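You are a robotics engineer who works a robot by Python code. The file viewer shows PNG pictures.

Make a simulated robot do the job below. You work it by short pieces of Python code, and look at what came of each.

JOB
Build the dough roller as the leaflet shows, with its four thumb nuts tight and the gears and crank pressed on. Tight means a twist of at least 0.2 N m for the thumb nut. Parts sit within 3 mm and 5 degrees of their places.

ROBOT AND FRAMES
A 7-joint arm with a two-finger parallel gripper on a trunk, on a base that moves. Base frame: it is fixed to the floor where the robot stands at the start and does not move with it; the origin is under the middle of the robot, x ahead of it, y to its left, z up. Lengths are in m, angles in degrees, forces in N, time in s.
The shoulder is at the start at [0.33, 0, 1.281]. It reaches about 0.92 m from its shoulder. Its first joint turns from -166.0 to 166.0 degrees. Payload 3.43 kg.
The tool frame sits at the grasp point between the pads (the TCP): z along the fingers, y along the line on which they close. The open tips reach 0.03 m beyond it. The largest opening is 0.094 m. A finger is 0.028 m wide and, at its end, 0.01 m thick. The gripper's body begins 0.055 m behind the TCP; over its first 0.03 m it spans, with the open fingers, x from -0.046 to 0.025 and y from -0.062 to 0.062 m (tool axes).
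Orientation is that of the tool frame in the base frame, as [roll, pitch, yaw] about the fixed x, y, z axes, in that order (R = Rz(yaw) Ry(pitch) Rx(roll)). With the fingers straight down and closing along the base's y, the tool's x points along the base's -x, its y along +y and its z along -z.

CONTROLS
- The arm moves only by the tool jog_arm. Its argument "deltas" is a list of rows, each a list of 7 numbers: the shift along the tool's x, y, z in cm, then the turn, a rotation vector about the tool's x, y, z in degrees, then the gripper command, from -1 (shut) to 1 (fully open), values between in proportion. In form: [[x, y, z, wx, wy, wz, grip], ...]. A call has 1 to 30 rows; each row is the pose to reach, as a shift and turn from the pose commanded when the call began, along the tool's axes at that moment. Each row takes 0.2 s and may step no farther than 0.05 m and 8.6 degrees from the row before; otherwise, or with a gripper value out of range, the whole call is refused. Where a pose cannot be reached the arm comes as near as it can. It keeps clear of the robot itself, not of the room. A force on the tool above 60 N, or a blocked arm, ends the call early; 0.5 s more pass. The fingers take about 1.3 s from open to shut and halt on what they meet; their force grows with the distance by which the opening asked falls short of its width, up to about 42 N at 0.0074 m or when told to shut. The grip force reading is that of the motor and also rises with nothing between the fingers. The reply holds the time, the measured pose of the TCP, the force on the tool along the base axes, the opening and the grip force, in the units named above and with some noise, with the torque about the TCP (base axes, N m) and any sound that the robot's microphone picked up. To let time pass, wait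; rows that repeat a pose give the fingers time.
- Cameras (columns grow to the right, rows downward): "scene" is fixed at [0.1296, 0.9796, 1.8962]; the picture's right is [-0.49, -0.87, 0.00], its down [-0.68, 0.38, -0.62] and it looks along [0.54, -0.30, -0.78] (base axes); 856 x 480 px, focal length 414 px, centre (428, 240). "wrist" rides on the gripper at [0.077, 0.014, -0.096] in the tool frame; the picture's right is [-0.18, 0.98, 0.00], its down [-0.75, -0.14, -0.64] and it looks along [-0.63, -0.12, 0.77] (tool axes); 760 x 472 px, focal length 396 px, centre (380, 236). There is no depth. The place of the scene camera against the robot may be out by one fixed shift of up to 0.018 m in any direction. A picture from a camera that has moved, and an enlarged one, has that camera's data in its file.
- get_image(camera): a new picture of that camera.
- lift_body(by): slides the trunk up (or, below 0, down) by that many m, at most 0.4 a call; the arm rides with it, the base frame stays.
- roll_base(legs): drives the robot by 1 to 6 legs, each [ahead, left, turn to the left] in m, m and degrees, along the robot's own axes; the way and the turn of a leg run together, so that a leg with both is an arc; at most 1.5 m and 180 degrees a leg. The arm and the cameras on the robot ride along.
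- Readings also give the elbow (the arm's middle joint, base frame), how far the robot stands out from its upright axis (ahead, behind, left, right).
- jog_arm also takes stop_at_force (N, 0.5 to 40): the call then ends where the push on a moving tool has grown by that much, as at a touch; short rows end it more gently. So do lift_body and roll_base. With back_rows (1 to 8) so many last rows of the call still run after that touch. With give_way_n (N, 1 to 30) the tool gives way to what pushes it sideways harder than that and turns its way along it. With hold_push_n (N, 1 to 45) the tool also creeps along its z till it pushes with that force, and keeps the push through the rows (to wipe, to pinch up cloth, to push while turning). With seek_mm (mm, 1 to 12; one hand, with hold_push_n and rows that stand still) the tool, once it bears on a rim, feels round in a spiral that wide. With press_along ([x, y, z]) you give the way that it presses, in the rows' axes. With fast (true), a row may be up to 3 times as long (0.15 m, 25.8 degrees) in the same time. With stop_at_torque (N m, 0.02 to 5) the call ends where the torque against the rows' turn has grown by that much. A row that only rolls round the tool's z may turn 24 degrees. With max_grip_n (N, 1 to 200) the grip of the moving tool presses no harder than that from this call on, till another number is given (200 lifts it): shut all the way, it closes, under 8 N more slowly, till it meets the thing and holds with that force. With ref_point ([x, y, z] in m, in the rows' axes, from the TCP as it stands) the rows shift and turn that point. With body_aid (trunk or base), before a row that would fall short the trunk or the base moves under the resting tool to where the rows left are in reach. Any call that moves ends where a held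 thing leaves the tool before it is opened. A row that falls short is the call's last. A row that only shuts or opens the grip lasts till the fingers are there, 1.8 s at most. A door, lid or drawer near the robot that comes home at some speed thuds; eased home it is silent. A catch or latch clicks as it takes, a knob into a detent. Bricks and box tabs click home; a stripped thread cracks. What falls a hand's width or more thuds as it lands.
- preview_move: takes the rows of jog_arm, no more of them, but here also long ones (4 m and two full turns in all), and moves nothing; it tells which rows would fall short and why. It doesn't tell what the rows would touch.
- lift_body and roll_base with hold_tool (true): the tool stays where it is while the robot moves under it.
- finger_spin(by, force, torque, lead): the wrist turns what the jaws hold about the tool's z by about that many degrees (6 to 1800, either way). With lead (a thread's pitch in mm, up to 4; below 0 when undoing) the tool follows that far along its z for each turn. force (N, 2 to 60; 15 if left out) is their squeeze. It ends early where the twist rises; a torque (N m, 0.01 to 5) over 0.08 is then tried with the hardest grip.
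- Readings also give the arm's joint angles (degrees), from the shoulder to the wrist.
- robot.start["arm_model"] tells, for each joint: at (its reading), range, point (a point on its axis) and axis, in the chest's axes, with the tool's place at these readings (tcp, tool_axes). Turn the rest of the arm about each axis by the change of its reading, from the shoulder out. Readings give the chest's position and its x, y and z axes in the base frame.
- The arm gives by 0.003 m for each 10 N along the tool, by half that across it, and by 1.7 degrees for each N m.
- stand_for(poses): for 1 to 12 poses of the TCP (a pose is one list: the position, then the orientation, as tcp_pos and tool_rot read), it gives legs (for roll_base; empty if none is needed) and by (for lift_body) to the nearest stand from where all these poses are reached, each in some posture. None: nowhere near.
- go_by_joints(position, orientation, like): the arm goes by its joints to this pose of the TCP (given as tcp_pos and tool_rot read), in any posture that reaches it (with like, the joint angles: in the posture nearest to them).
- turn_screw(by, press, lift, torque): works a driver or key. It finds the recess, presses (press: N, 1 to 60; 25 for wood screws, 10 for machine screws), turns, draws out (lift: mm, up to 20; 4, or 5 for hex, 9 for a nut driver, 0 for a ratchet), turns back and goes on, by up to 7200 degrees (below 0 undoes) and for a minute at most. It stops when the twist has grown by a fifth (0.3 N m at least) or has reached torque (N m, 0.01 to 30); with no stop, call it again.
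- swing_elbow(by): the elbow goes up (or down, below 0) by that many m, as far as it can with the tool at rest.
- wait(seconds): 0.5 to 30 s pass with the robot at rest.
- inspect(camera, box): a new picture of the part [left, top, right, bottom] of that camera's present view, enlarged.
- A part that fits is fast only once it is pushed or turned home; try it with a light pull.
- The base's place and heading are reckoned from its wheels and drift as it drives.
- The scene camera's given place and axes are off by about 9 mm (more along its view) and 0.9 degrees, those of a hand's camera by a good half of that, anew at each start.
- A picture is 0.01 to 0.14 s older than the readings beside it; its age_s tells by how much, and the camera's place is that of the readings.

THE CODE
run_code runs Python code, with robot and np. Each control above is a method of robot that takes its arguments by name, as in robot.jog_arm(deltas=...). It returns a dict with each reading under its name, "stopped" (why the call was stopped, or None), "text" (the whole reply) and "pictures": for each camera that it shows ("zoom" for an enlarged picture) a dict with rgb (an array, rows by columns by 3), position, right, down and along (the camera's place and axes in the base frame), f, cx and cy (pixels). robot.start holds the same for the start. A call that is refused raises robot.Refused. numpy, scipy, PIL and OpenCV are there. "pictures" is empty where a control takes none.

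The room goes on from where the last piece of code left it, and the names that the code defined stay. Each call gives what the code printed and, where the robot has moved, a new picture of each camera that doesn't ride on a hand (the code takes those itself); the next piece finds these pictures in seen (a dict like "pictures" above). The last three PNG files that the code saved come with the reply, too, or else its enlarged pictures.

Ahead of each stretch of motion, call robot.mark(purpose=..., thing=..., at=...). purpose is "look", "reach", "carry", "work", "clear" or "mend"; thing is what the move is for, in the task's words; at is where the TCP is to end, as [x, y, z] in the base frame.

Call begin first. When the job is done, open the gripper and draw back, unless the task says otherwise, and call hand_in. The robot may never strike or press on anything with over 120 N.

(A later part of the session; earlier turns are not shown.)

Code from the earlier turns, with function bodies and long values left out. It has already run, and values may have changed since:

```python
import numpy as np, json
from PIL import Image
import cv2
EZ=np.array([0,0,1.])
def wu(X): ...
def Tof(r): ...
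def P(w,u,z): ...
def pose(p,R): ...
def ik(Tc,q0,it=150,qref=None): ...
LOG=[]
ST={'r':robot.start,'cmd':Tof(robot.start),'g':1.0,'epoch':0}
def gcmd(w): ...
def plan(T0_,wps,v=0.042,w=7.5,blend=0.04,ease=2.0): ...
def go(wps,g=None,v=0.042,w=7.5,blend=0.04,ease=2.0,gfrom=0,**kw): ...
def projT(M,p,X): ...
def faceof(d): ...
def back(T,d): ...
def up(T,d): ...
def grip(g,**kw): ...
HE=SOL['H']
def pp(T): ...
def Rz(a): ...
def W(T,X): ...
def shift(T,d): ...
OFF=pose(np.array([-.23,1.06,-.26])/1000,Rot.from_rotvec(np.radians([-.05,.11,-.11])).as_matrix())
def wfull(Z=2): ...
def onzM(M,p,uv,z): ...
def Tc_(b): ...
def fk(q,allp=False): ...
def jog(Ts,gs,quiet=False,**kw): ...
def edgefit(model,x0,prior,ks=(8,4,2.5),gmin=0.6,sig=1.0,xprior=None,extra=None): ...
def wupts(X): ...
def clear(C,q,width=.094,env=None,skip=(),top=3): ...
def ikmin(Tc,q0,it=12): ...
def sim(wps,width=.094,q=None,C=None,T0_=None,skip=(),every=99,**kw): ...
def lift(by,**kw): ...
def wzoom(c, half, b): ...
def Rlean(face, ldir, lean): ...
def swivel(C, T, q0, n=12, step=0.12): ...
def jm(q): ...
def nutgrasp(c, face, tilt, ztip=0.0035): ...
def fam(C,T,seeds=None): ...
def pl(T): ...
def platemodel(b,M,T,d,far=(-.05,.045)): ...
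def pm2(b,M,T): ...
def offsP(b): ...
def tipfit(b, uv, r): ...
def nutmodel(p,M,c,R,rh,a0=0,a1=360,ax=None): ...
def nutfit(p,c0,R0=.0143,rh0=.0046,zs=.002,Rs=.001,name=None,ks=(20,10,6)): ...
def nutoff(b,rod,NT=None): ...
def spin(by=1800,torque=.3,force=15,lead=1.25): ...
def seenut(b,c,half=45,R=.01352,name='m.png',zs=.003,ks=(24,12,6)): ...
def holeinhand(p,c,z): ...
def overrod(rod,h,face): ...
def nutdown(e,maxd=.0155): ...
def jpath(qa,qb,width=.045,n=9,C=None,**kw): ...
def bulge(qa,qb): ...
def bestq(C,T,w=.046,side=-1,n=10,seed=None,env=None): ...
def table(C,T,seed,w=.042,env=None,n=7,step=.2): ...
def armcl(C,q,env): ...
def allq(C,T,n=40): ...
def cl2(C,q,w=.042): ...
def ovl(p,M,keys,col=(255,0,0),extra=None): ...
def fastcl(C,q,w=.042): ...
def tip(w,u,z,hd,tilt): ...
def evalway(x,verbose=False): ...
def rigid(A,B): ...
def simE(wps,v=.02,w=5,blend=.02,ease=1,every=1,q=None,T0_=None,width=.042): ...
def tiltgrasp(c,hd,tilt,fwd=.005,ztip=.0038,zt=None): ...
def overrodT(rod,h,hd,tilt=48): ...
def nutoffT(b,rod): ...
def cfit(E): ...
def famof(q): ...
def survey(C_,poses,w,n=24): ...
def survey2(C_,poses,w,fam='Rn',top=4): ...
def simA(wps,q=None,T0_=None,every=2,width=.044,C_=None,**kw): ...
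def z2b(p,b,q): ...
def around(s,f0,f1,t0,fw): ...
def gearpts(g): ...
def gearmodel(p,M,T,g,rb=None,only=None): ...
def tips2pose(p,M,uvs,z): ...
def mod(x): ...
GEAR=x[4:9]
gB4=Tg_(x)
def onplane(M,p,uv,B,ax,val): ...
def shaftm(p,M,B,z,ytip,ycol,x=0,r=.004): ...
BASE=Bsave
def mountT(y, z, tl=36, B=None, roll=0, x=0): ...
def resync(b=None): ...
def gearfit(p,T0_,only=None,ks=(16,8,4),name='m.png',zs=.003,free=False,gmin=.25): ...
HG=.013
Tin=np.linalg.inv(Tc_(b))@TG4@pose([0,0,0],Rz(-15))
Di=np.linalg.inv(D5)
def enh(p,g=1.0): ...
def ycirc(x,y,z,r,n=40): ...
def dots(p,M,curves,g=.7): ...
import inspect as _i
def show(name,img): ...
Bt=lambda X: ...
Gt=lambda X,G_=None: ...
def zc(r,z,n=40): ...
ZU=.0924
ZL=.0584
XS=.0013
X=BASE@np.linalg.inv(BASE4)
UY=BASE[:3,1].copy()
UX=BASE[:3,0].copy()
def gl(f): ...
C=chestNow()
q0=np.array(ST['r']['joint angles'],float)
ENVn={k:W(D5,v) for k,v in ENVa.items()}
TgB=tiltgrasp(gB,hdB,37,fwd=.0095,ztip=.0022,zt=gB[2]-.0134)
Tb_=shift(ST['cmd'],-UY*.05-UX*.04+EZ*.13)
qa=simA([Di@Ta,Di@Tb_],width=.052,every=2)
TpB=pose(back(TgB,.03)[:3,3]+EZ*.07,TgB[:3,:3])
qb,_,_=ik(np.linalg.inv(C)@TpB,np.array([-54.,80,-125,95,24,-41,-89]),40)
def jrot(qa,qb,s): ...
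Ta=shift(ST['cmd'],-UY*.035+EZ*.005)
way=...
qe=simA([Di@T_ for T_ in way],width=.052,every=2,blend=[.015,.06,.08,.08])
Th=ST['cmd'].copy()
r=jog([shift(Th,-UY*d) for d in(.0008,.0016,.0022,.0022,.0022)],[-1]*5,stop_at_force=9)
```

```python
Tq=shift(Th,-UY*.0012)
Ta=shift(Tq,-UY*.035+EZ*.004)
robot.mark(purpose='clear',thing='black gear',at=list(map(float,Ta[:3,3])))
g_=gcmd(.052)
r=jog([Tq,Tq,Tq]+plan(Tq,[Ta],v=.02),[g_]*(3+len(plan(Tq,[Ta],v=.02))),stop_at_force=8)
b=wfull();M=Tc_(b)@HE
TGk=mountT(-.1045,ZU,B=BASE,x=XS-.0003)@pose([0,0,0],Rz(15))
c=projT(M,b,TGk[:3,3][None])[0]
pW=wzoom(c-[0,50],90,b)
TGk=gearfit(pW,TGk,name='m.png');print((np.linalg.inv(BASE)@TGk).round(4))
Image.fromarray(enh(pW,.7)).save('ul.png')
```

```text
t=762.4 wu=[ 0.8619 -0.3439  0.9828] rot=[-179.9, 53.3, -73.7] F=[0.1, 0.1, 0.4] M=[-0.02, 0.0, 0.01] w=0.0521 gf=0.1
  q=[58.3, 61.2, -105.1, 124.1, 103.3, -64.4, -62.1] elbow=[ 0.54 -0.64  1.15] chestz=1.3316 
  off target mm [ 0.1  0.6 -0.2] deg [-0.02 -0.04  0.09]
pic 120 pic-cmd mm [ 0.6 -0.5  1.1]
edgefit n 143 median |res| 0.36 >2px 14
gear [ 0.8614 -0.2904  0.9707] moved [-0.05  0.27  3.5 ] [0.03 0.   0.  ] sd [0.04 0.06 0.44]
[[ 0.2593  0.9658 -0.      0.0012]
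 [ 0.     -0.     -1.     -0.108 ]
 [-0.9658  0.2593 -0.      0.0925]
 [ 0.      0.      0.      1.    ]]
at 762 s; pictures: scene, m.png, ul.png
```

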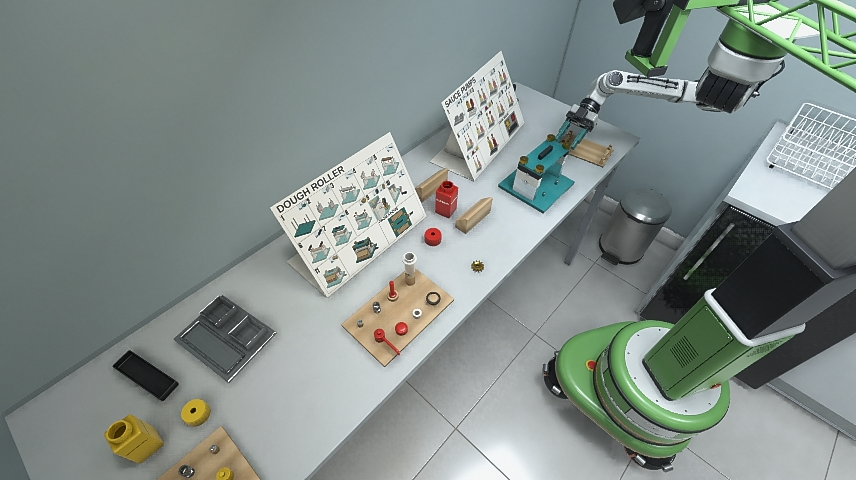

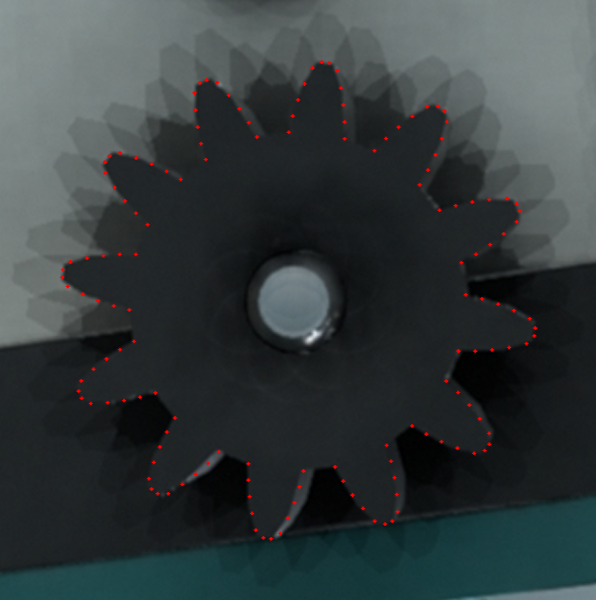

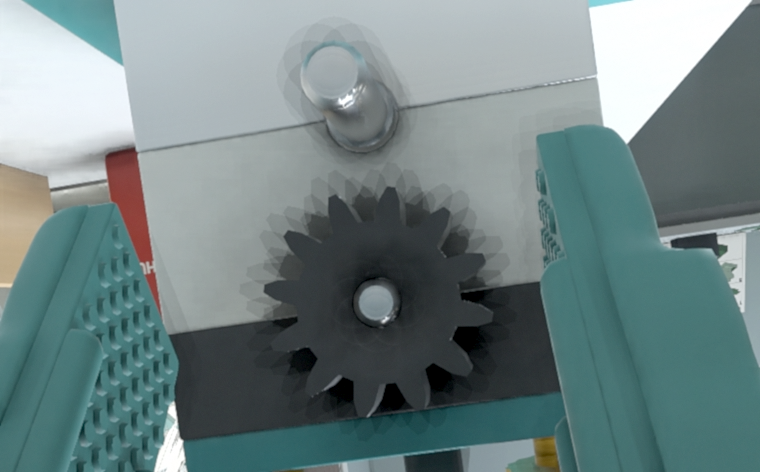

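```python
for i in (117,118,119,120):
    p=LOG[i]
    if 'cmd' not in p: print(i,'no cmd');continue
    T_=Tc_(p)@Tin@pose([0,0,0],Rz(15)) if i<120 else mountT(-.1045,ZU,B=BASE,x=XS)@pose([0,0,0],Rz(15))
    Tf=gearfit(p,T_,only=[0,1,4,5,6,7,10,11],ks=(6,3,2),name=None);print(i,(np.linalg.inv(BASE)@Tf)[:3,3]*1000)
c=projT(M,b,TGk[:3,3][None])[0]
pU=wzoom(c,20,b)
Image.fromarray(enh(pU,.7)).save('ul.png')
```

```text
edgefit n 90 median |res| 0.16 >2px 0
gear [ 0.8591 -0.3303  0.9681] moved [ 0.09  0.01 -0.1 ] [-0.19  0.    0.  ] sd [0.05 0.07 0.41]
117 [   0.0009 -147.907    89.9086]
edgefit n 93 median |res| 0.16 >2px 0
gear [ 0.8611 -0.3036  0.9705] moved [0.1  0.01 0.12] [-0.14  0.    0.  ] sd [0.05 0.06 0.41]
118 [   1.327  -121.1158   92.3147]
edgefit n 92 median |res| 0.16 >2px 0
gear [ 0.8619 -0.2871  0.9703] moved [ 0.07 -0.01  0.22] [-0.1  0.   0. ] sd [0.05 0.07 0.42]
119 [   1.6677 -104.6448   92.156 ]
edgefit n 90 median |res| 0.21 >2px 0
gear [ 0.8614 -0.2905  0.9707] moved [-0.19 -0.03  3.58] [0.1 0.  0. ] sd [0.07 0.08 0.65]
120 [   1.2198 -108.0753   92.578 ]
at 762 s; pictures: ul.png
```

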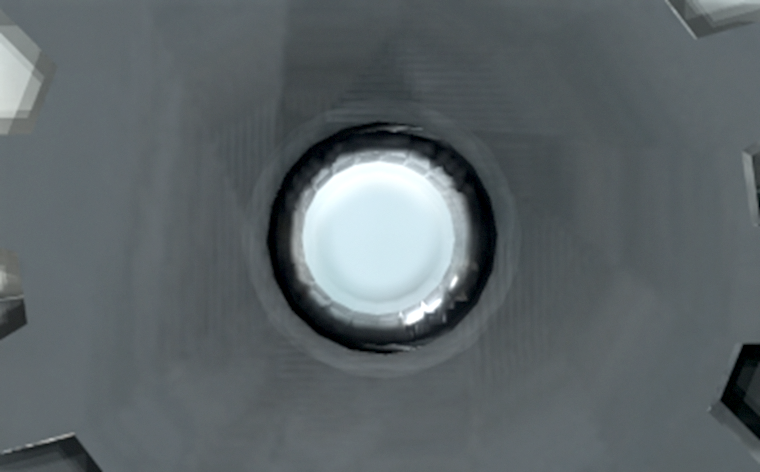

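```python
tiles=[]
for i in (118,119,120):
    p=LOG[i];M_=Tc_(p)@HE
    cs=[(W(BASE,np.array([[x_,-.089,z_] for x_ in(-.0308,.0334) for z_ in np.linspace(.0,.11,23)])),(255,0,0)),
        (W(BASE,np.array([[x_,-.089,z_] for z_ in(ZL,ZU) for x_ in np.linspace(-.03,.033,22)])),(255,255,0)),
        (W(BASE,ycirc(XS,-.124,ZL,.004,20)),(0,255,0)),(W(BASE,ycirc(XS,-.091,ZL,.006,20)),(0,255,255))]
    im=dots(p,M_,cs,.8);c=projT(M_,p,W(BASE,np.array([[0,-.089,.06]])))[0].astype(int)
    tiles.append(cv2.resize(im[max(0,c[1]-300):max(0,c[1]-300)+560,c[0]-240:c[0]+240],None,fx=1.35,fy=1.35,interpolation=cv2.INTER_CUBIC))
Image.fromarray(np.hstack(tiles)).save('ul.png')
```

```text
at 762 s; pictures: ul.png
```

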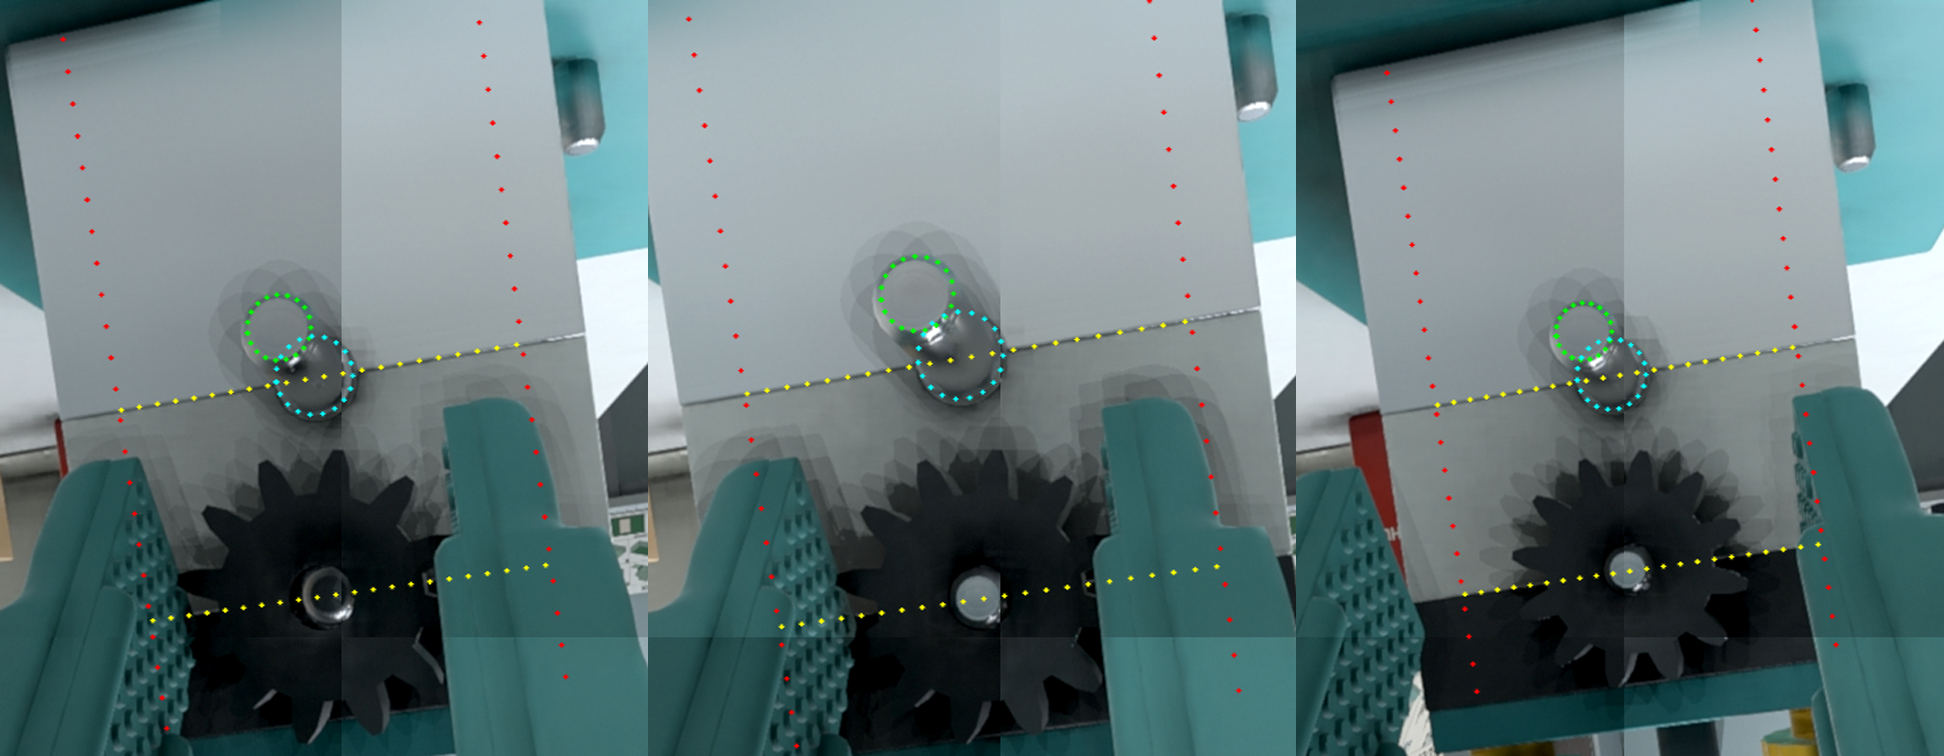

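```python
def track(pa,pb,box,n=150):
    ga=cv2.cvtColor(pa['rgb'],cv2.COLOR_RGB2GRAY);gb=cv2.cvtColor(pb['rgb'],cv2.COLOR_RGB2GRAY)
    m=np.zeros_like(ga);m[box[1]:box[3],box[0]:box[2]]=255
    s=cv2.SIFT_create();ka,da=s.detectAndCompute(ga,m);kb,db=s.detectAndCompute(gb,None)
    ms=[a for a,b_ in cv2.BFMatcher().knnMatch(da,db,k=2) if a.distance<.7*b_.distance]
    A=np.array([ka[a.queryIdx].pt for a in ms]);B_=np.array([kb[a.trainIdx].pt for a in ms])
    H,inl=cv2.findHomography(A,B_,cv2.RANSAC,1.5);inl=inl[:,0]>0
    return A[inl],B_[inl],H
for j in (118,119,120):
    A,B_,H=track(LOG[117],LOG[j],(0,230,440,800))
    q_=cv2.perspectiveTransform(np.array([[[380.,330.],[200,500]]]),H)[0]
    print(j,len(A),q_.round(2), (np.linalg.inv(BASE)@LOG[j]['T']@HE)[:3,3]*1000,(np.linalg.inv(BASE)@Tc_(LOG[j])@HE)[:3,3]*1000)
print((np.linalg.inv(BASE)@LOG[117]['T']@HE)[:3,3]*1000)
Image.fromarray(LOG[120]['rgb']).save('full.png')
```

```text
118 446 [[347.53 317.6 ]
 [146.26 499.82]] [ -17.9886 -257.6553   92.1685] [ -16.3892 -256.902    91.1588]
119 325 [[322.98 313.53]
 [105.   505.49]] [ -16.1151 -241.1586   93.3261] [ -15.6815 -240.3709   91.4644]
120 503 [[371.02 315.12]
 [185.18 486.78]] [ -15.2598 -277.0033   96.5295] [ -15.864  -276.5316   95.3937]
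[ -17.5361 -282.6739   90.3589]
at 762 s; pictures: full.png
```

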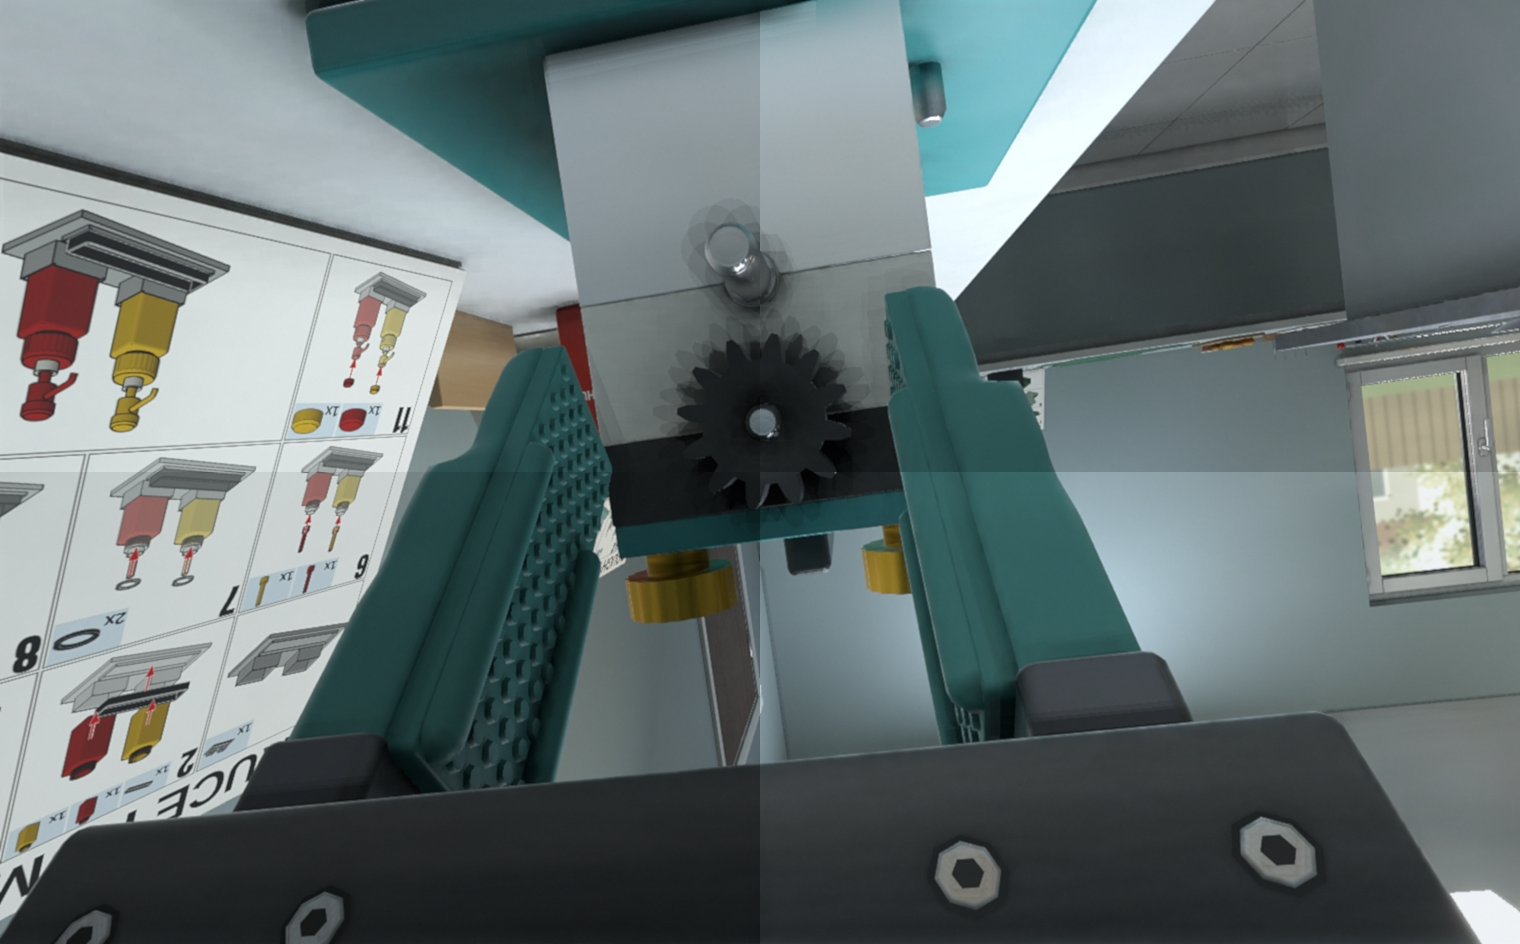

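```python
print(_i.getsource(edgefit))
for i in (117,118,119,120):
    p=LOG[i];M_=Tc_(p)@HE
    def mdl(x):
        zs=np.linspace(.03,.064,25)
        return [(p,M_,W(BASE,np.c_[0*zs+x[0]+s*.0419,0*zs+x[1],zs])) for s in(1,-1)]
    x_,sd=edgefit(mdl,np.array([.0013,-.089]),[.003,.01],ks=(12,6,3),gmin=.25,sig=1.5)
    print(i,x_*1000,sd*1000)
```

```text
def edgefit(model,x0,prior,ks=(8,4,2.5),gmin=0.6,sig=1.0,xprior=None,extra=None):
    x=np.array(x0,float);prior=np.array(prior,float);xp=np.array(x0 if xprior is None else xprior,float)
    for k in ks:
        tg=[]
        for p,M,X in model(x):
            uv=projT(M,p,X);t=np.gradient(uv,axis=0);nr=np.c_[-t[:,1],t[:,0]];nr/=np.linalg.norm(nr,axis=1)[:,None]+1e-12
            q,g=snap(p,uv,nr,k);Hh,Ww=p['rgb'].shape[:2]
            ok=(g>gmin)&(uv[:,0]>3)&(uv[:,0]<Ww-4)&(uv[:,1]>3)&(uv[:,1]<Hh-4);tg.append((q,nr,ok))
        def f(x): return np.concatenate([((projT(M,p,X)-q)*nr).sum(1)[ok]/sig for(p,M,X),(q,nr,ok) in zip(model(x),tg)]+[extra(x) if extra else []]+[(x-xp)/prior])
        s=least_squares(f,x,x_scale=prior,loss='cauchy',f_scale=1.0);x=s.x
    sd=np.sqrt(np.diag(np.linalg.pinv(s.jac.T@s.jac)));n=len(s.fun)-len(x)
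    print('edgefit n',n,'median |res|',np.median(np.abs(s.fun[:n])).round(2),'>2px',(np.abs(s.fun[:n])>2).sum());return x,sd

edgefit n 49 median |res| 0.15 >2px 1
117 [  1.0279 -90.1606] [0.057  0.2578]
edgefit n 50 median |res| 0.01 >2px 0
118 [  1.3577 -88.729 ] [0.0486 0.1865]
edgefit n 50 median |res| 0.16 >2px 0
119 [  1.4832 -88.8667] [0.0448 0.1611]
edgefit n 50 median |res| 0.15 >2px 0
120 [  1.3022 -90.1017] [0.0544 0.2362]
at 762 s; pictures: none, as the robot has not moved
```

```python
way=[pose(P(.875,-.35,1.09),jrot(qa,qb,.08)),pose(P(.912,-.17,1.122),jrot(qa,qb,.42)),pose(P(.87,.06,1.10),jrot(qa,qb,.75)),TpB]
qe=simA([Di@T_ for T_ in way],width=.052,every=4,blend=[.06,.08,.08])
robot.mark(purpose='reach',thing='brass gear',at=list(map(float,TgB[:3,3])))
r=go(way,g=gcmd(.052),blend=[.06,.08,.08])
b=wfull();M=Tc_(b)@HE
TGb=X@gB4
c=projT(M,b,TGb[:3,3][None])[0];print(c)
pW=wzoom(c,45,b)
Image.fromarray(np.hstack([dots(pW,M,[(m_[2],(255,0,0)) for m_ in gearmodel(pW,M,TGb,GEAR)]),cv2.resize(b['rgb'],(760,472))])).save('ul.png')
```

```text
[ 0.877 -0.343  0.994] [  58.   62. -104.  125.  104.  -65.  -62.]  [(0.042, 'finger', 'asm'), (0.044, 'finger', 'asm')]
[ 0.9   -0.296  1.099] [ 44.  72. -90. 132. 105. -70. -60.]  [(0.053, 'finger', 'asm'), (0.059, 'finger', 'asm')]
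[ 0.916 -0.187  1.116] [ 22.  78. -89. 134.  92. -70. -63.]  [(0.056, 'finger', 'asm'), (0.095, 'finger', 'asm')]
[ 0.905 -0.071  1.113] [  2.  81. -92. 133.  77. -70. -69.]  [(0.052, 'finger', 'asm'), (0.095, 'finger', 'asm')]
[0.878 0.045 1.096] [-18.  84. -98. 127.  63. -70. -80.]  [(0.106, 'body', 'asm'), (0.112, 'finger', 'asm')]
[0.833 0.147 1.041] [ -34.   81. -108.  118.   44.  -64.  -92.]  [(0.093, 'finger', 'rampA'), (0.122, 'finger', 'ketchup')]
[0.795 0.218 0.99 ] [ -46.   78. -115.  106.   32.  -56. -103.]  [(0.095, 'finger', 'rampA'), (0.114, 'fore', 'asm')]
worst 0.038
t=767.9 wu=[0.7903 0.2178 0.99  ] rot=[179.8, -37.2, 83.9] F=[0.0, 0.2, -0.4] M=[0.05, 0.04, 0.01] w=0.0521 gf=0.0
  q=[-45.5, 77.9, -114.9, 106.6, 31.6, -56.3, -102.7] elbow=[ 0.85 -0.2   1.24] chestz=1.331 
  off target mm [ 1.5 -0.2  0.7] deg [ 0.28 -0.3   0.12]
pic 121 pic-cmd mm [ 0.1 -0.3  1.8]
[774.9734 376.6761]
at 768 s; pictures: scene, ul.png
```

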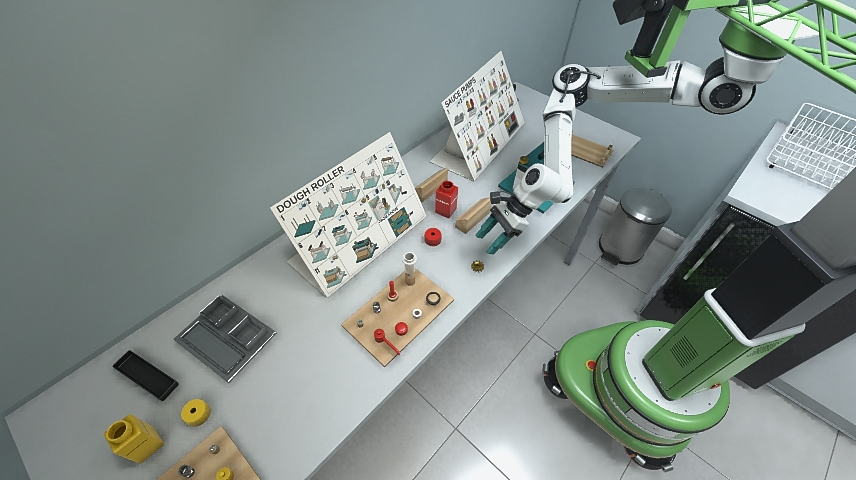

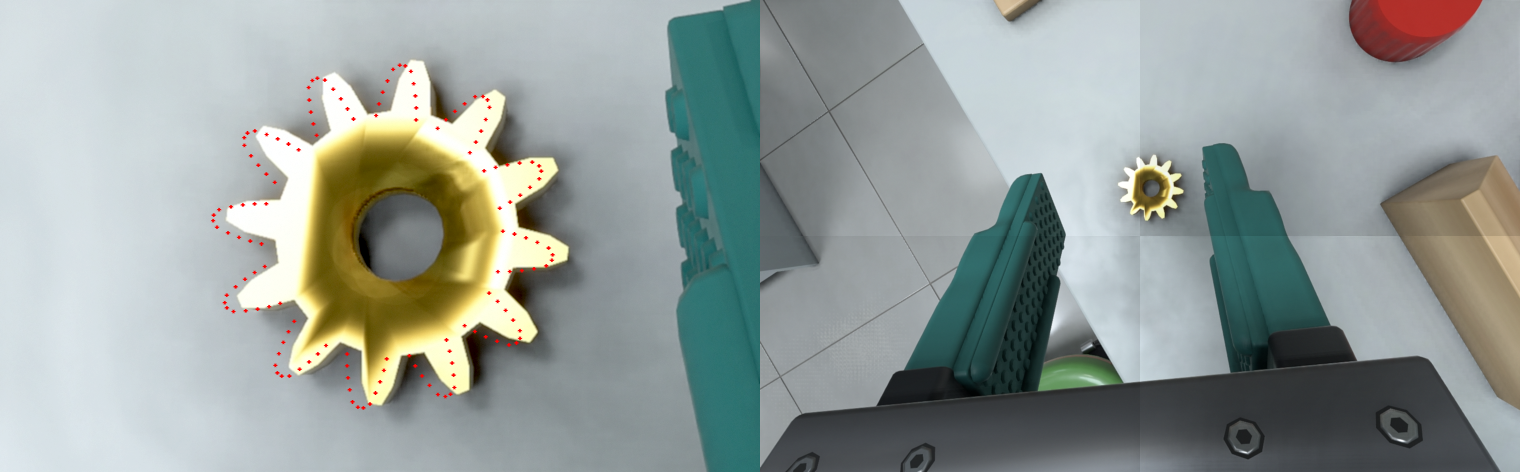

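```python
T_=TGb.copy();T_[:3,3]=onzM(M,pW,(397,232),TGb[2,3]) if False else T_[:3,3]+M[:3,0]*.0016-M[:3,1]*.0002
TGb1=gearfit(pW,T_,ks=(10,5,3),zs=.0005)
hdB=faceof(TGb1[:3,0])+75;print(hdB)
TgB=tiltgrasp(TGb1[:3,3],hdB,37,fwd=.0095,ztip=.0022,zt=TGb1[2,3]-.0134)
def fixrot(Tg,b):
    # command that makes the measured rotation come out right
    return Tg
Tmid=pose(back(TgB,.012)[:3,3]+EZ*.012,TgB[:3,:3])
r=go([Tmid,TgB],v=.025,blend=.012,ease=2.5,stop_at_force=6)
b=wfull();M=Tc_(b)@HE
c=projT(M,b,TGb1[:3,3][None])[0];pW=wzoom(c,75,b)
TGb2=gearfit(pW,TGb1,ks=(12,6,3),zs=.003)
print(pp(np.linalg.inv(Tc_(b))@TGb2@pose([0,0,0],Rz(75))),pp(Tin))
Image.fromarray(enh(pW,.8)).save('ul.png')
```

```text
edgefit n 144 median |res| 0.17 >2px 0
gear [0.802  0.2409 0.8754] moved [0.15 0.09 1.28] [ 0.04  0.   -0.  ] sd [0.03 0.04 0.35]
66.12773118117082
t=772.2 wu=[0.7998 0.2323 0.8969] rot=[180.0, -37.0, 83.8] F=[-0.1, 0.2, 0.0] M=[0.03, 0.0, 0.01] w=0.0521 gf=0.0
  q=[-49.5, 68.5, -118.2, 91.3, 24.8, -48.0, -103.4] elbow=[ 0.83 -0.19  1.18] chestz=1.331 
  off target mm [ 2.1 -1.6  0.4] deg [ 0.1  -0.12  0.1 ]
pic 122 pic-cmd mm [ 0.7 -0.2  1.6]
edgefit n 144 median |res| 0.17 >2px 0
gear [0.8022 0.2403 0.8742] moved [ 0.27 -0.65 -1.14] [ 0.02 -0.    0.  ] sd [0.03 0.02 0.21]
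(array([-7.1 ,  0.34, 22.63]), array([-179.77,  -37.14,   -0.07])) (array([-5.81,  0.23, 22.53]), array([179.99, -36.78,   0.11]))
at 772 s; pictures: scene, m.png, ul.png
```

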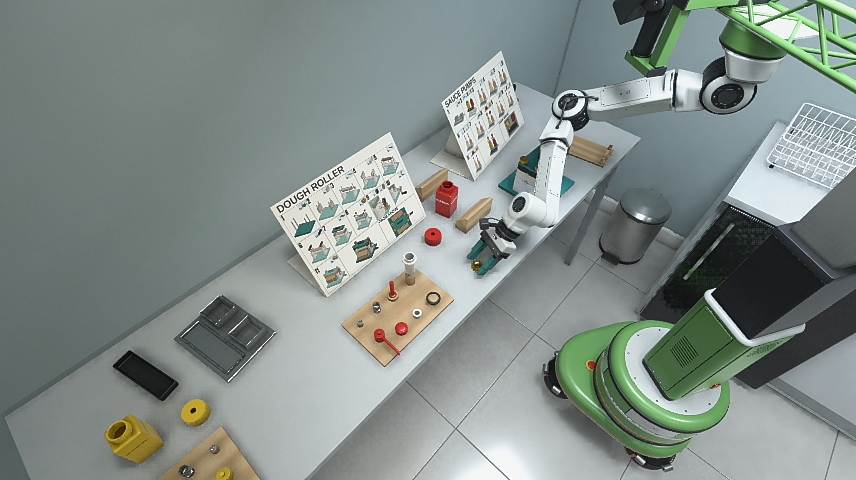

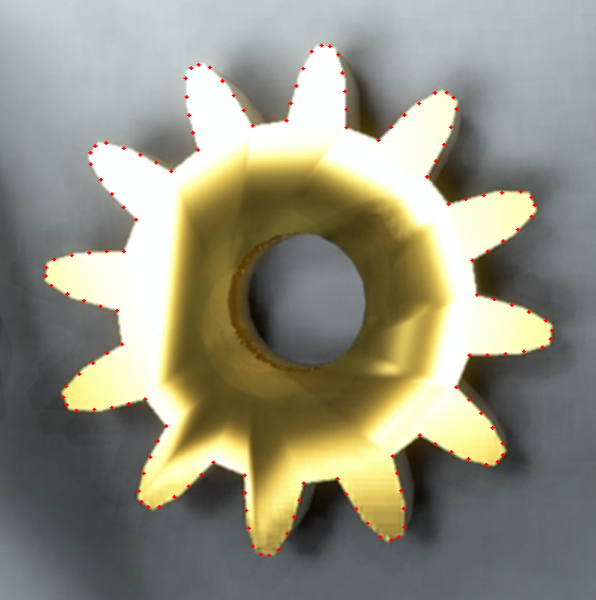

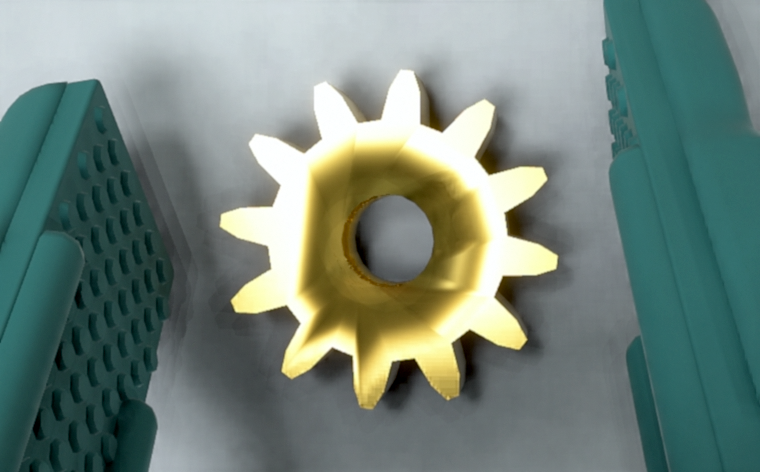

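```python
r=grip(-1)
b=wfull();M=Tc_(b)@HE
c=projT(M,b,TGb2[:3,3][None])[0];pW=wzoom(c,75,b)
TGb3=gearfit(pW,TGb2,only=[0,1,2,4,5,6,7,10,11],ks=(12,6,3),zs=.003)
TinK=Tin.copy()
Tin=np.linalg.inv(Tc_(b))@TGb3@pose([0,0,0],Rz(75));print(pp(Tin))
q1=np.array(ST['r']['joint angles'],float)
for roll in(15,-15):
    Tm=mountT(-.124-HG-.02,ZL,B=BASE,x=XS,roll=roll)@np.linalg.inv(Tin)
    Th=mountT(-.091-HG,ZL,B=BASE,x=XS,roll=roll)@np.linalg.inv(Tin)
    print('roll',roll,wu(Tm[:3,3]),wu(Tm[:3,3]-Tm[:3,2]*.2))
    qm,_,_=ik(np.linalg.inv(C)@Tm,q0,40)
    way=[up(ST['cmd'],.07),pose(P(.87,.06,1.10),jrot(q1,qm,.25)),pose(P(.912,-.17,1.125),jrot(q1,qm,.58)),pose(P(.875,-.385,1.09),jrot(q1,qm,.92)),shift(Tm,-UY*.008+EZ*.03),Tm]
    qe=simA([Di@T_ for T_ in way]+[Di@Th],width=.036,every=3,blend=[.04,.08,.08,.06,.015,.001])
```

```text
t=773.2 wu=[0.8001 0.2322 0.8969] rot=[180.0, -37.0, 83.7] F=[0.2, -0.2, -0.6] M=[-0.03, -0.01, 0.0] w=0.0363 gf=41.2
  q=[-49.5, 68.5, -118.2, 91.3, 24.8, -47.9, -103.5] elbow=[ 0.83 -0.19  1.18] chestz=1.331 ['mean force: [0.24, -0.03, -0.02]']
  off target mm [ 2.4 -1.7  0.4] deg [ 0.1  -0.12 -0.  ]
pic 123 pic-cmd mm [ 1.1 -0.3  1.5]
edgefit n 100 median |res| 0.16 >2px 0
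gear [0.8021 0.2405 0.8744] moved [-0.06  0.21  0.2 ] [ 0.04 -0.   -0.  ] sd [0.05 0.03 0.28]
(array([-6.82,  0.24, 22.58]), array([-179.76,  -37.11,   -0.13]))
roll 15 [ 0.8578 -0.3615  0.9446] [ 0.8232 -0.5202  1.0613]
[0.803 0.234 0.907] [ -49.   70. -118.   93.   26.  -49. -104.]  [(0.053, 'elbow', 'asm'), (0.056, 'fore', 'asm')]
[0.822 0.191 1.001] [ -41.   78. -112.  109.   37.  -58.  -99.]  [(0.076, 'finger', 'rampA'), (0.117, 'body', 'rampA')]
[0.859 0.105 1.067] [ -27.   83. -104.  122.   52.  -67.  -89.]  [(0.109, 'finger', 'rampA'), (0.114, 'finger', 'ketchup')]
[0.887 0.014 1.104] [-12.  84. -97. 130.  65. -70. -80.]  [(0.094, 'finger', 'asm'), (0.106, 'body', 'asm')]
[ 0.906 -0.079  1.116] [  4.  82. -93. 134.  75. -70. -74.]  [(0.058, 'finger', 'asm'), (0.088, 'finger', 'asm')]
[ 0.917 -0.173  1.12 ] [ 20.  80. -90. 136.  86. -69. -70.]  [(0.064, 'finger', 'asm'), (0.092, 'finger', 'asm')]
[ 0.908 -0.268  1.109] [ 39.  74. -90. 136.  96. -67. -70.]  [(0.049, 'finger', 'asm'), (0.072, 'finger', 'asm')]
[ 0.893 -0.359  1.086] [ 56.  70. -92. 132. 105. -67. -72.]  [(0.079, 'finger', 'asm'), (0.081, 'finger', 'asm')]
[ 0.874 -0.366  0.974] [  66.   59. -108.  126.   99.  -61.  -77.]  [(0.061, 'cam', 'rack'), (0.065, 'finger', 'asm')]
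[ 0.874 -0.306  0.945] [  63.   55. -115.  127.   88.  -55.  -70.]  [(0.007, 'finger', 'asm'), (0.009, 'finger', 'asm')]
worst 0.007
roll -15 [ 0.8621 -0.3616  0.9444] [ 0.8899 -0.5219  1.0608]
[0.803 0.234 0.908] [ -49.   70. -118.   93.   26.  -49. -104.]  [(0.054, 'elbow', 'asm'), (0.057, 'fore', 'asm')]
[0.821 0.193 0.999] [ -41.   78. -112.  109.   37.  -60.  -98.]  [(0.076, 'finger', 'rampA'), (0.118, 'body', 'rampA')]
[0.855 0.116 1.059] [ -30.   82. -104.  120.   52.  -69.  -87.]  [(0.105, 'finger', 'rampA'), (0.115, 'finger', 'ketchup')]
[0.882 0.036 1.099] [-18.  84. -96. 126.  66. -75. -77.]  [(0.109, 'finger', 'asm'), (0.113, 'body', 'asm')]
[ 0.9   -0.048  1.113] [ -5.  83. -91. 130.  78. -77. -68.]  [(0.059, 'finger', 'asm'), (0.097, 'finger', 'asm')]
[ 0.915 -0.132  1.12 ] [  8.  81. -87. 131.  89. -78. -61.]  [(0.067, 'finger', 'asm'), (0.079, 'finger', 'asm')]
[ 0.915 -0.218  1.117] [ 23.  78. -85. 130. 100. -79. -57.]  [(0.064, 'finger', 'asm'), (0.087, 'finger', 'asm')]
[ 0.903 -0.305  1.103] [ 38.  74. -86. 127. 110. -80. -56.]  [(0.058, 'finger', 'asm'), (0.065, 'finger', 'asm')]
[ 0.887 -0.374  1.058] [ 50.  68. -91. 120. 116. -80. -54.]  [(0.072, 'finger', 'asm'), (0.082, 'finger', 'asm')]
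[ 0.878 -0.348  0.945] [  53.   58. -103.  113.  108.  -74.  -58.]  [(0.041, 'cam', 'rack'), (0.045, 'body', 'rack')]
[ 0.878 -0.306  0.945] [  50.   57. -105.  116.  104.  -70.  -52.]  [(0.008, 'finger', 'asm'), (0.008, 'finger', 'asm')]
worst 0.008
at 773 s; pictures: scene, m.png
```

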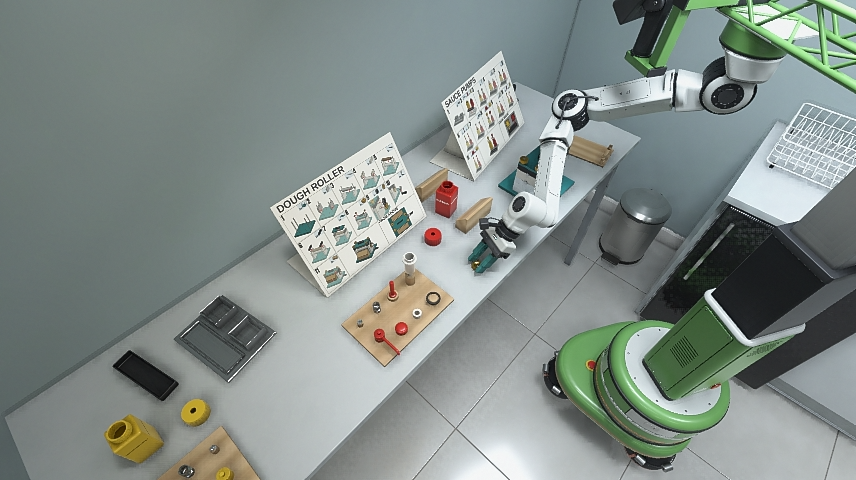

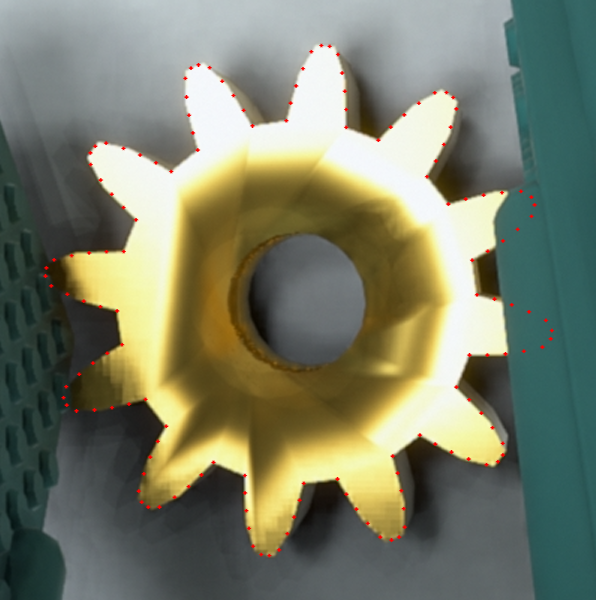

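```python
roll=15
Tm=mountT(-.124-HG-.012,ZL,B=BASE,x=XS,roll=roll)@np.linalg.inv(Tin)
Th=mountT(-.091-HG,ZL,B=BASE,x=XS,roll=roll)@np.linalg.inv(Tin)
qm,_,_=ik(np.linalg.inv(C)@Tm,q0,40)
way=[up(ST['cmd'],.07),pose(P(.87,.06,1.10),jrot(q1,qm,.25)),pose(P(.912,-.17,1.128),jrot(q1,qm,.58)),pose(P(.875,-.39,1.09),jrot(q1,qm,.92)),shift(Tm,-UY*.016+EZ*.02),Tm]
robot.mark(purpose='carry',thing='brass gear',at=list(map(float,Th[:3,3])))
r=go(way,blend=[.04,.08,.08,.06,.015],ease=2.5)
b=wfull();M=Tc_(b)@HE;Gw=Tc_(b)@Tin
c=projT(M,b,Gt(np.array([[0,0,-HG/2]])))[0];print(c)
pW=wzoom(c+[0,40],90,b)
Tf=gearfit(pW,Gw@pose([0,0,0],Rz(15)),only=[0,1,4,5,6,7,10,11],ks=(8,4,2),name=None)
pU=wzoom(c,20,b)
iU=dots(pU,M,[(Bt(ycirc(XS,-.124,ZL,.0036)),(255,0,0)),(Bt(ycirc(XS,-.123,ZL,.0046)),(0,255,0)),(Gt(zc(.005,0)),(255,0,255)),(Gt(zc(.005,-HG)),(255,255,0))])
Image.fromarray(np.hstack([iU,enh(pW,.8)])).save('ul.png')
print((np.linalg.inv(BASE)@Gw).round(4))
```

```text
t=779.0 wu=[ 0.8592 -0.3537  0.9434] rot=[-155.9, 50.2, -54.8] F=[-0.2, 0.2, -1.3] M=[-0.04, 0.03, 0.0] w=0.0363 gf=42.2
  q=[65.7, 57.5, -112.6, 124.1, 95.1, -56.8, -77.5] elbow=[ 0.5  -0.63  1.12] chestz=1.3316 
  off target mm [ 0.1 -0.2 -1.1] deg [-0.13 -0.36 -0.07]
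pic 124 pic-cmd mm [ 0.8 -0.2 -1.3]
[749.7565 446.3932]
edgefit n 96 median |res| 0.15 >2px 0
gear [ 0.8605 -0.331   0.9365] moved [ 0.03  0.04 -0.44] [-0.11 -0.    0.  ] sd [0.04 0.05 0.31]
[[ 0.2645  0.9644 -0.0003  0.0014]
 [-0.0049  0.0011 -0.9999 -0.149 ]
 [-0.9644  0.2647  0.0049  0.0583]
 [ 0.      0.      0.      1.    ]]
at 779 s; pictures: scene, ul.png
```

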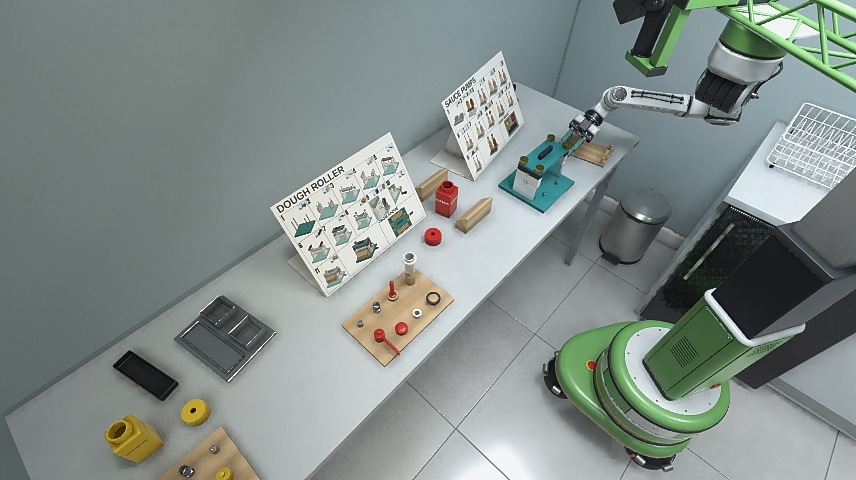

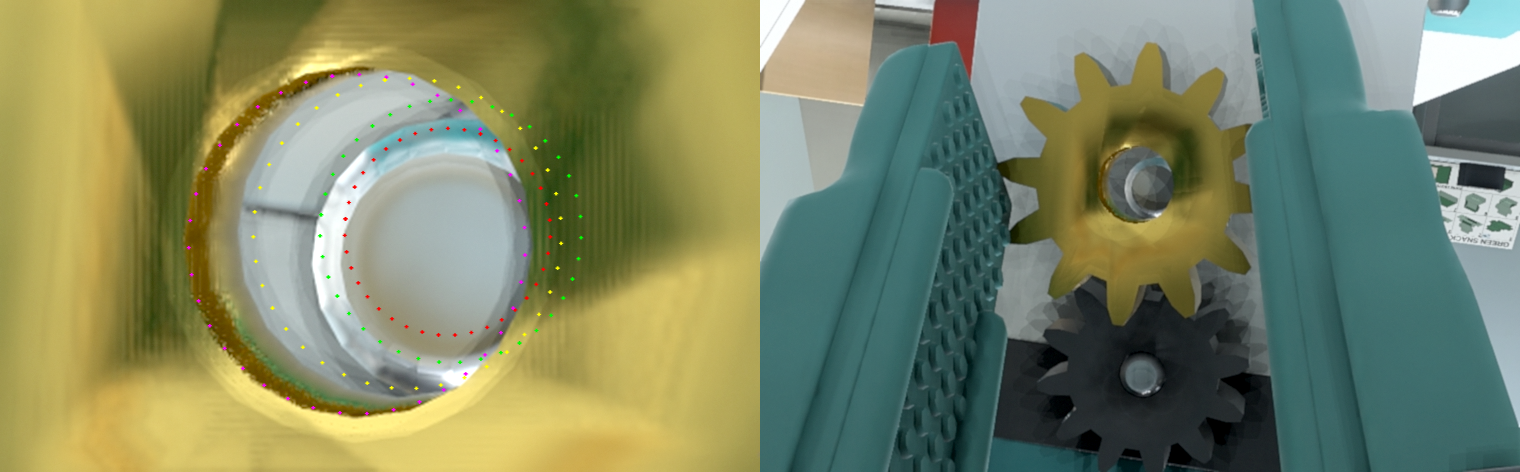

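```python
s_=onplane(M,pU,(445,255),BASE,1,-.124);print(s_*1000)
g_=(np.linalg.inv(BASE)@Gw)[:3,3]
d_=UX*(s_[0]-g_[0])+EZ*(s_[2]-g_[2]);print(d_*1000)
T1=shift(ST['cmd'],d_+UY*.008)
T2=shift(T1,UY*(-.1045-HG-.004-g_[1]-.008))
robot.mark(purpose='work',thing='brass gear',at=list(map(float,Th[:3,3])))
r=go([T1,T2],v=.004,blend=.002,ease=1,stop_at_force=5)
b=wfull();M=Tc_(b)@HE;Gw=Tc_(b)@Tin
print((np.linalg.inv(BASE)@Gw).round(4)); print((np.linalg.inv(BASE)@b['reply']@Tin)[:3,3].round(4))
c=projT(M,b,Gt(np.array([[0,0,-HG/2]])))[0]
pU=wzoom(c,20,b);pW=wzoom(c+[0,95],40,b)
Image.fromarray(np.hstack([enh(pU,.8),enh(pW,.6)])).save('ul.png')
```

```text
[   1.2606 -124.       59.2302]
[-0.0888 -0.0258  0.9287]
t=780.9 wu=[ 0.8584 -0.326   0.9467] rot=[-155.9, 50.1, -54.7] F=[0.3, -0.9, -3.0] M=[-0.09, -0.01, -0.01] w=0.0363 gf=42.8
  q=[63.9, 57.0, -114.6, 126.7, 90.7, -54.3, -72.7] elbow=[ 0.51 -0.62  1.12] chestz=1.3312 
  off target mm [-1.4 -0.1  1.3] deg [-0.22 -0.42  0.03]
pic 125 pic-cmd mm [ 0.3 -0.4  1.1]
[[ 0.2633  0.9647 -0.0012  0.0013]
 [-0.0049  0.0001 -0.9999 -0.1215]
 [-0.9647  0.2633  0.0046  0.0592]
 [ 0.      0.      0.      1.    ]]
[-0.0001 -0.1216  0.0605]
at 781 s; pictures: scene, ul.png
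```

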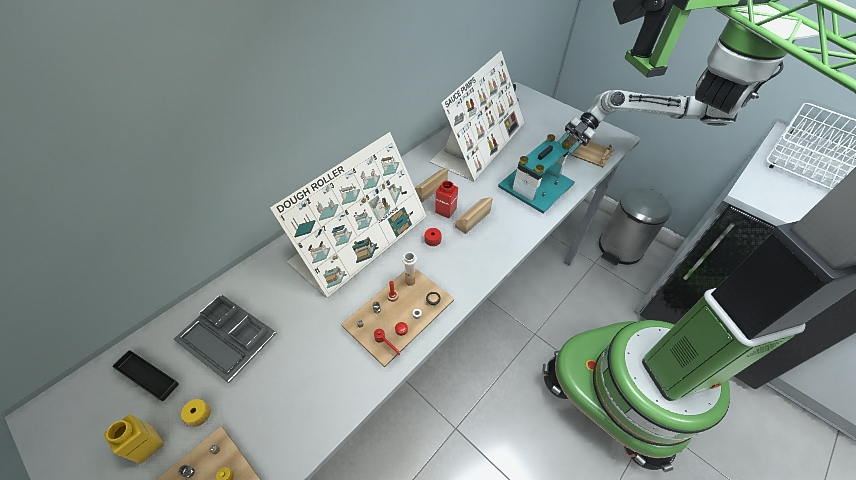

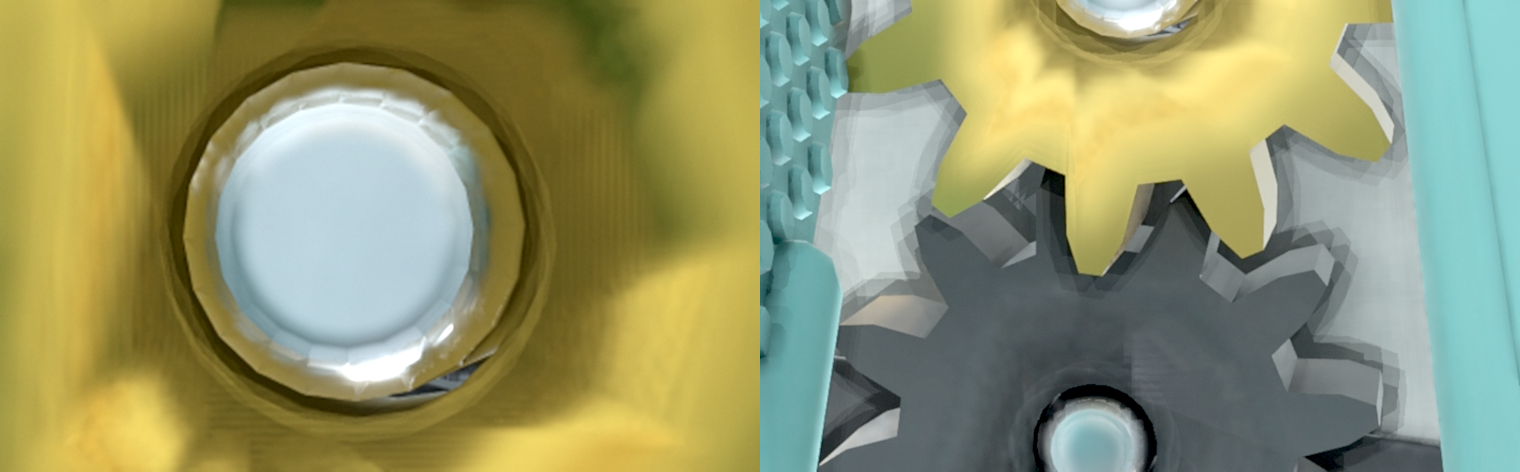

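```python
T1=shift(ST['cmd'],-EZ*.0007+UY*.003+UX*.0001)
T2=shift(T1,UY*.018)
r=go([T1,T2],v=.003,blend=.001,ease=1,stop_at_force=8)
b=wfull();M=Tc_(b)@HE;Gw=Tc_(b)@Tin
print((np.linalg.inv(BASE)@Gw).round(4)); print((np.linalg.inv(BASE)@b['reply']@Tin)[:3,3].round(4))
c=projT(M,b,Gt(np.array([[0,0,-HG/2]])))[0]
pU=wzoom(c+[0,60],100,b);pW=wzoom(c+[0,95],40,b)
Image.fromarray(np.hstack([enh(pU,.8),enh(pW,.6)])).save('ul.png')
```

```text
t=783.4 wu=[ 0.8594 -0.3109  0.9442] rot=[-156.3, 50.4, -55.0] F=[0.8, -2.7, -2.8] M=[-0.11, 0.0, 0.09] w=0.0362 gf=41.3
  q=[62.8, 56.0, -115.4, 127.6, 88.3, -53.6, -70.0] elbow=[ 0.52 -0.62  1.11] chestz=1.3312 ['heard: snap', "stopped in row 9: the force on the tool changed by as much as was asked; the commanded pose now lies on the row's line, as far along as the tool got"]
  off target mm [-1.  -6.  -0.5] deg [-0.12 -0.04  0.04]
pic 126 pic-cmd mm [ 0.9 -0.   1.5]
[[ 0.2588  0.966   0.0011  0.0013]
 [-0.003   0.0019 -1.     -0.1065]
 [-0.9659  0.2589  0.0034  0.0586]
 [ 0.      0.      0.      1.    ]]
[ 0.0005 -0.1065  0.0581]
at 783 s; pictures: scene, ul.png
```

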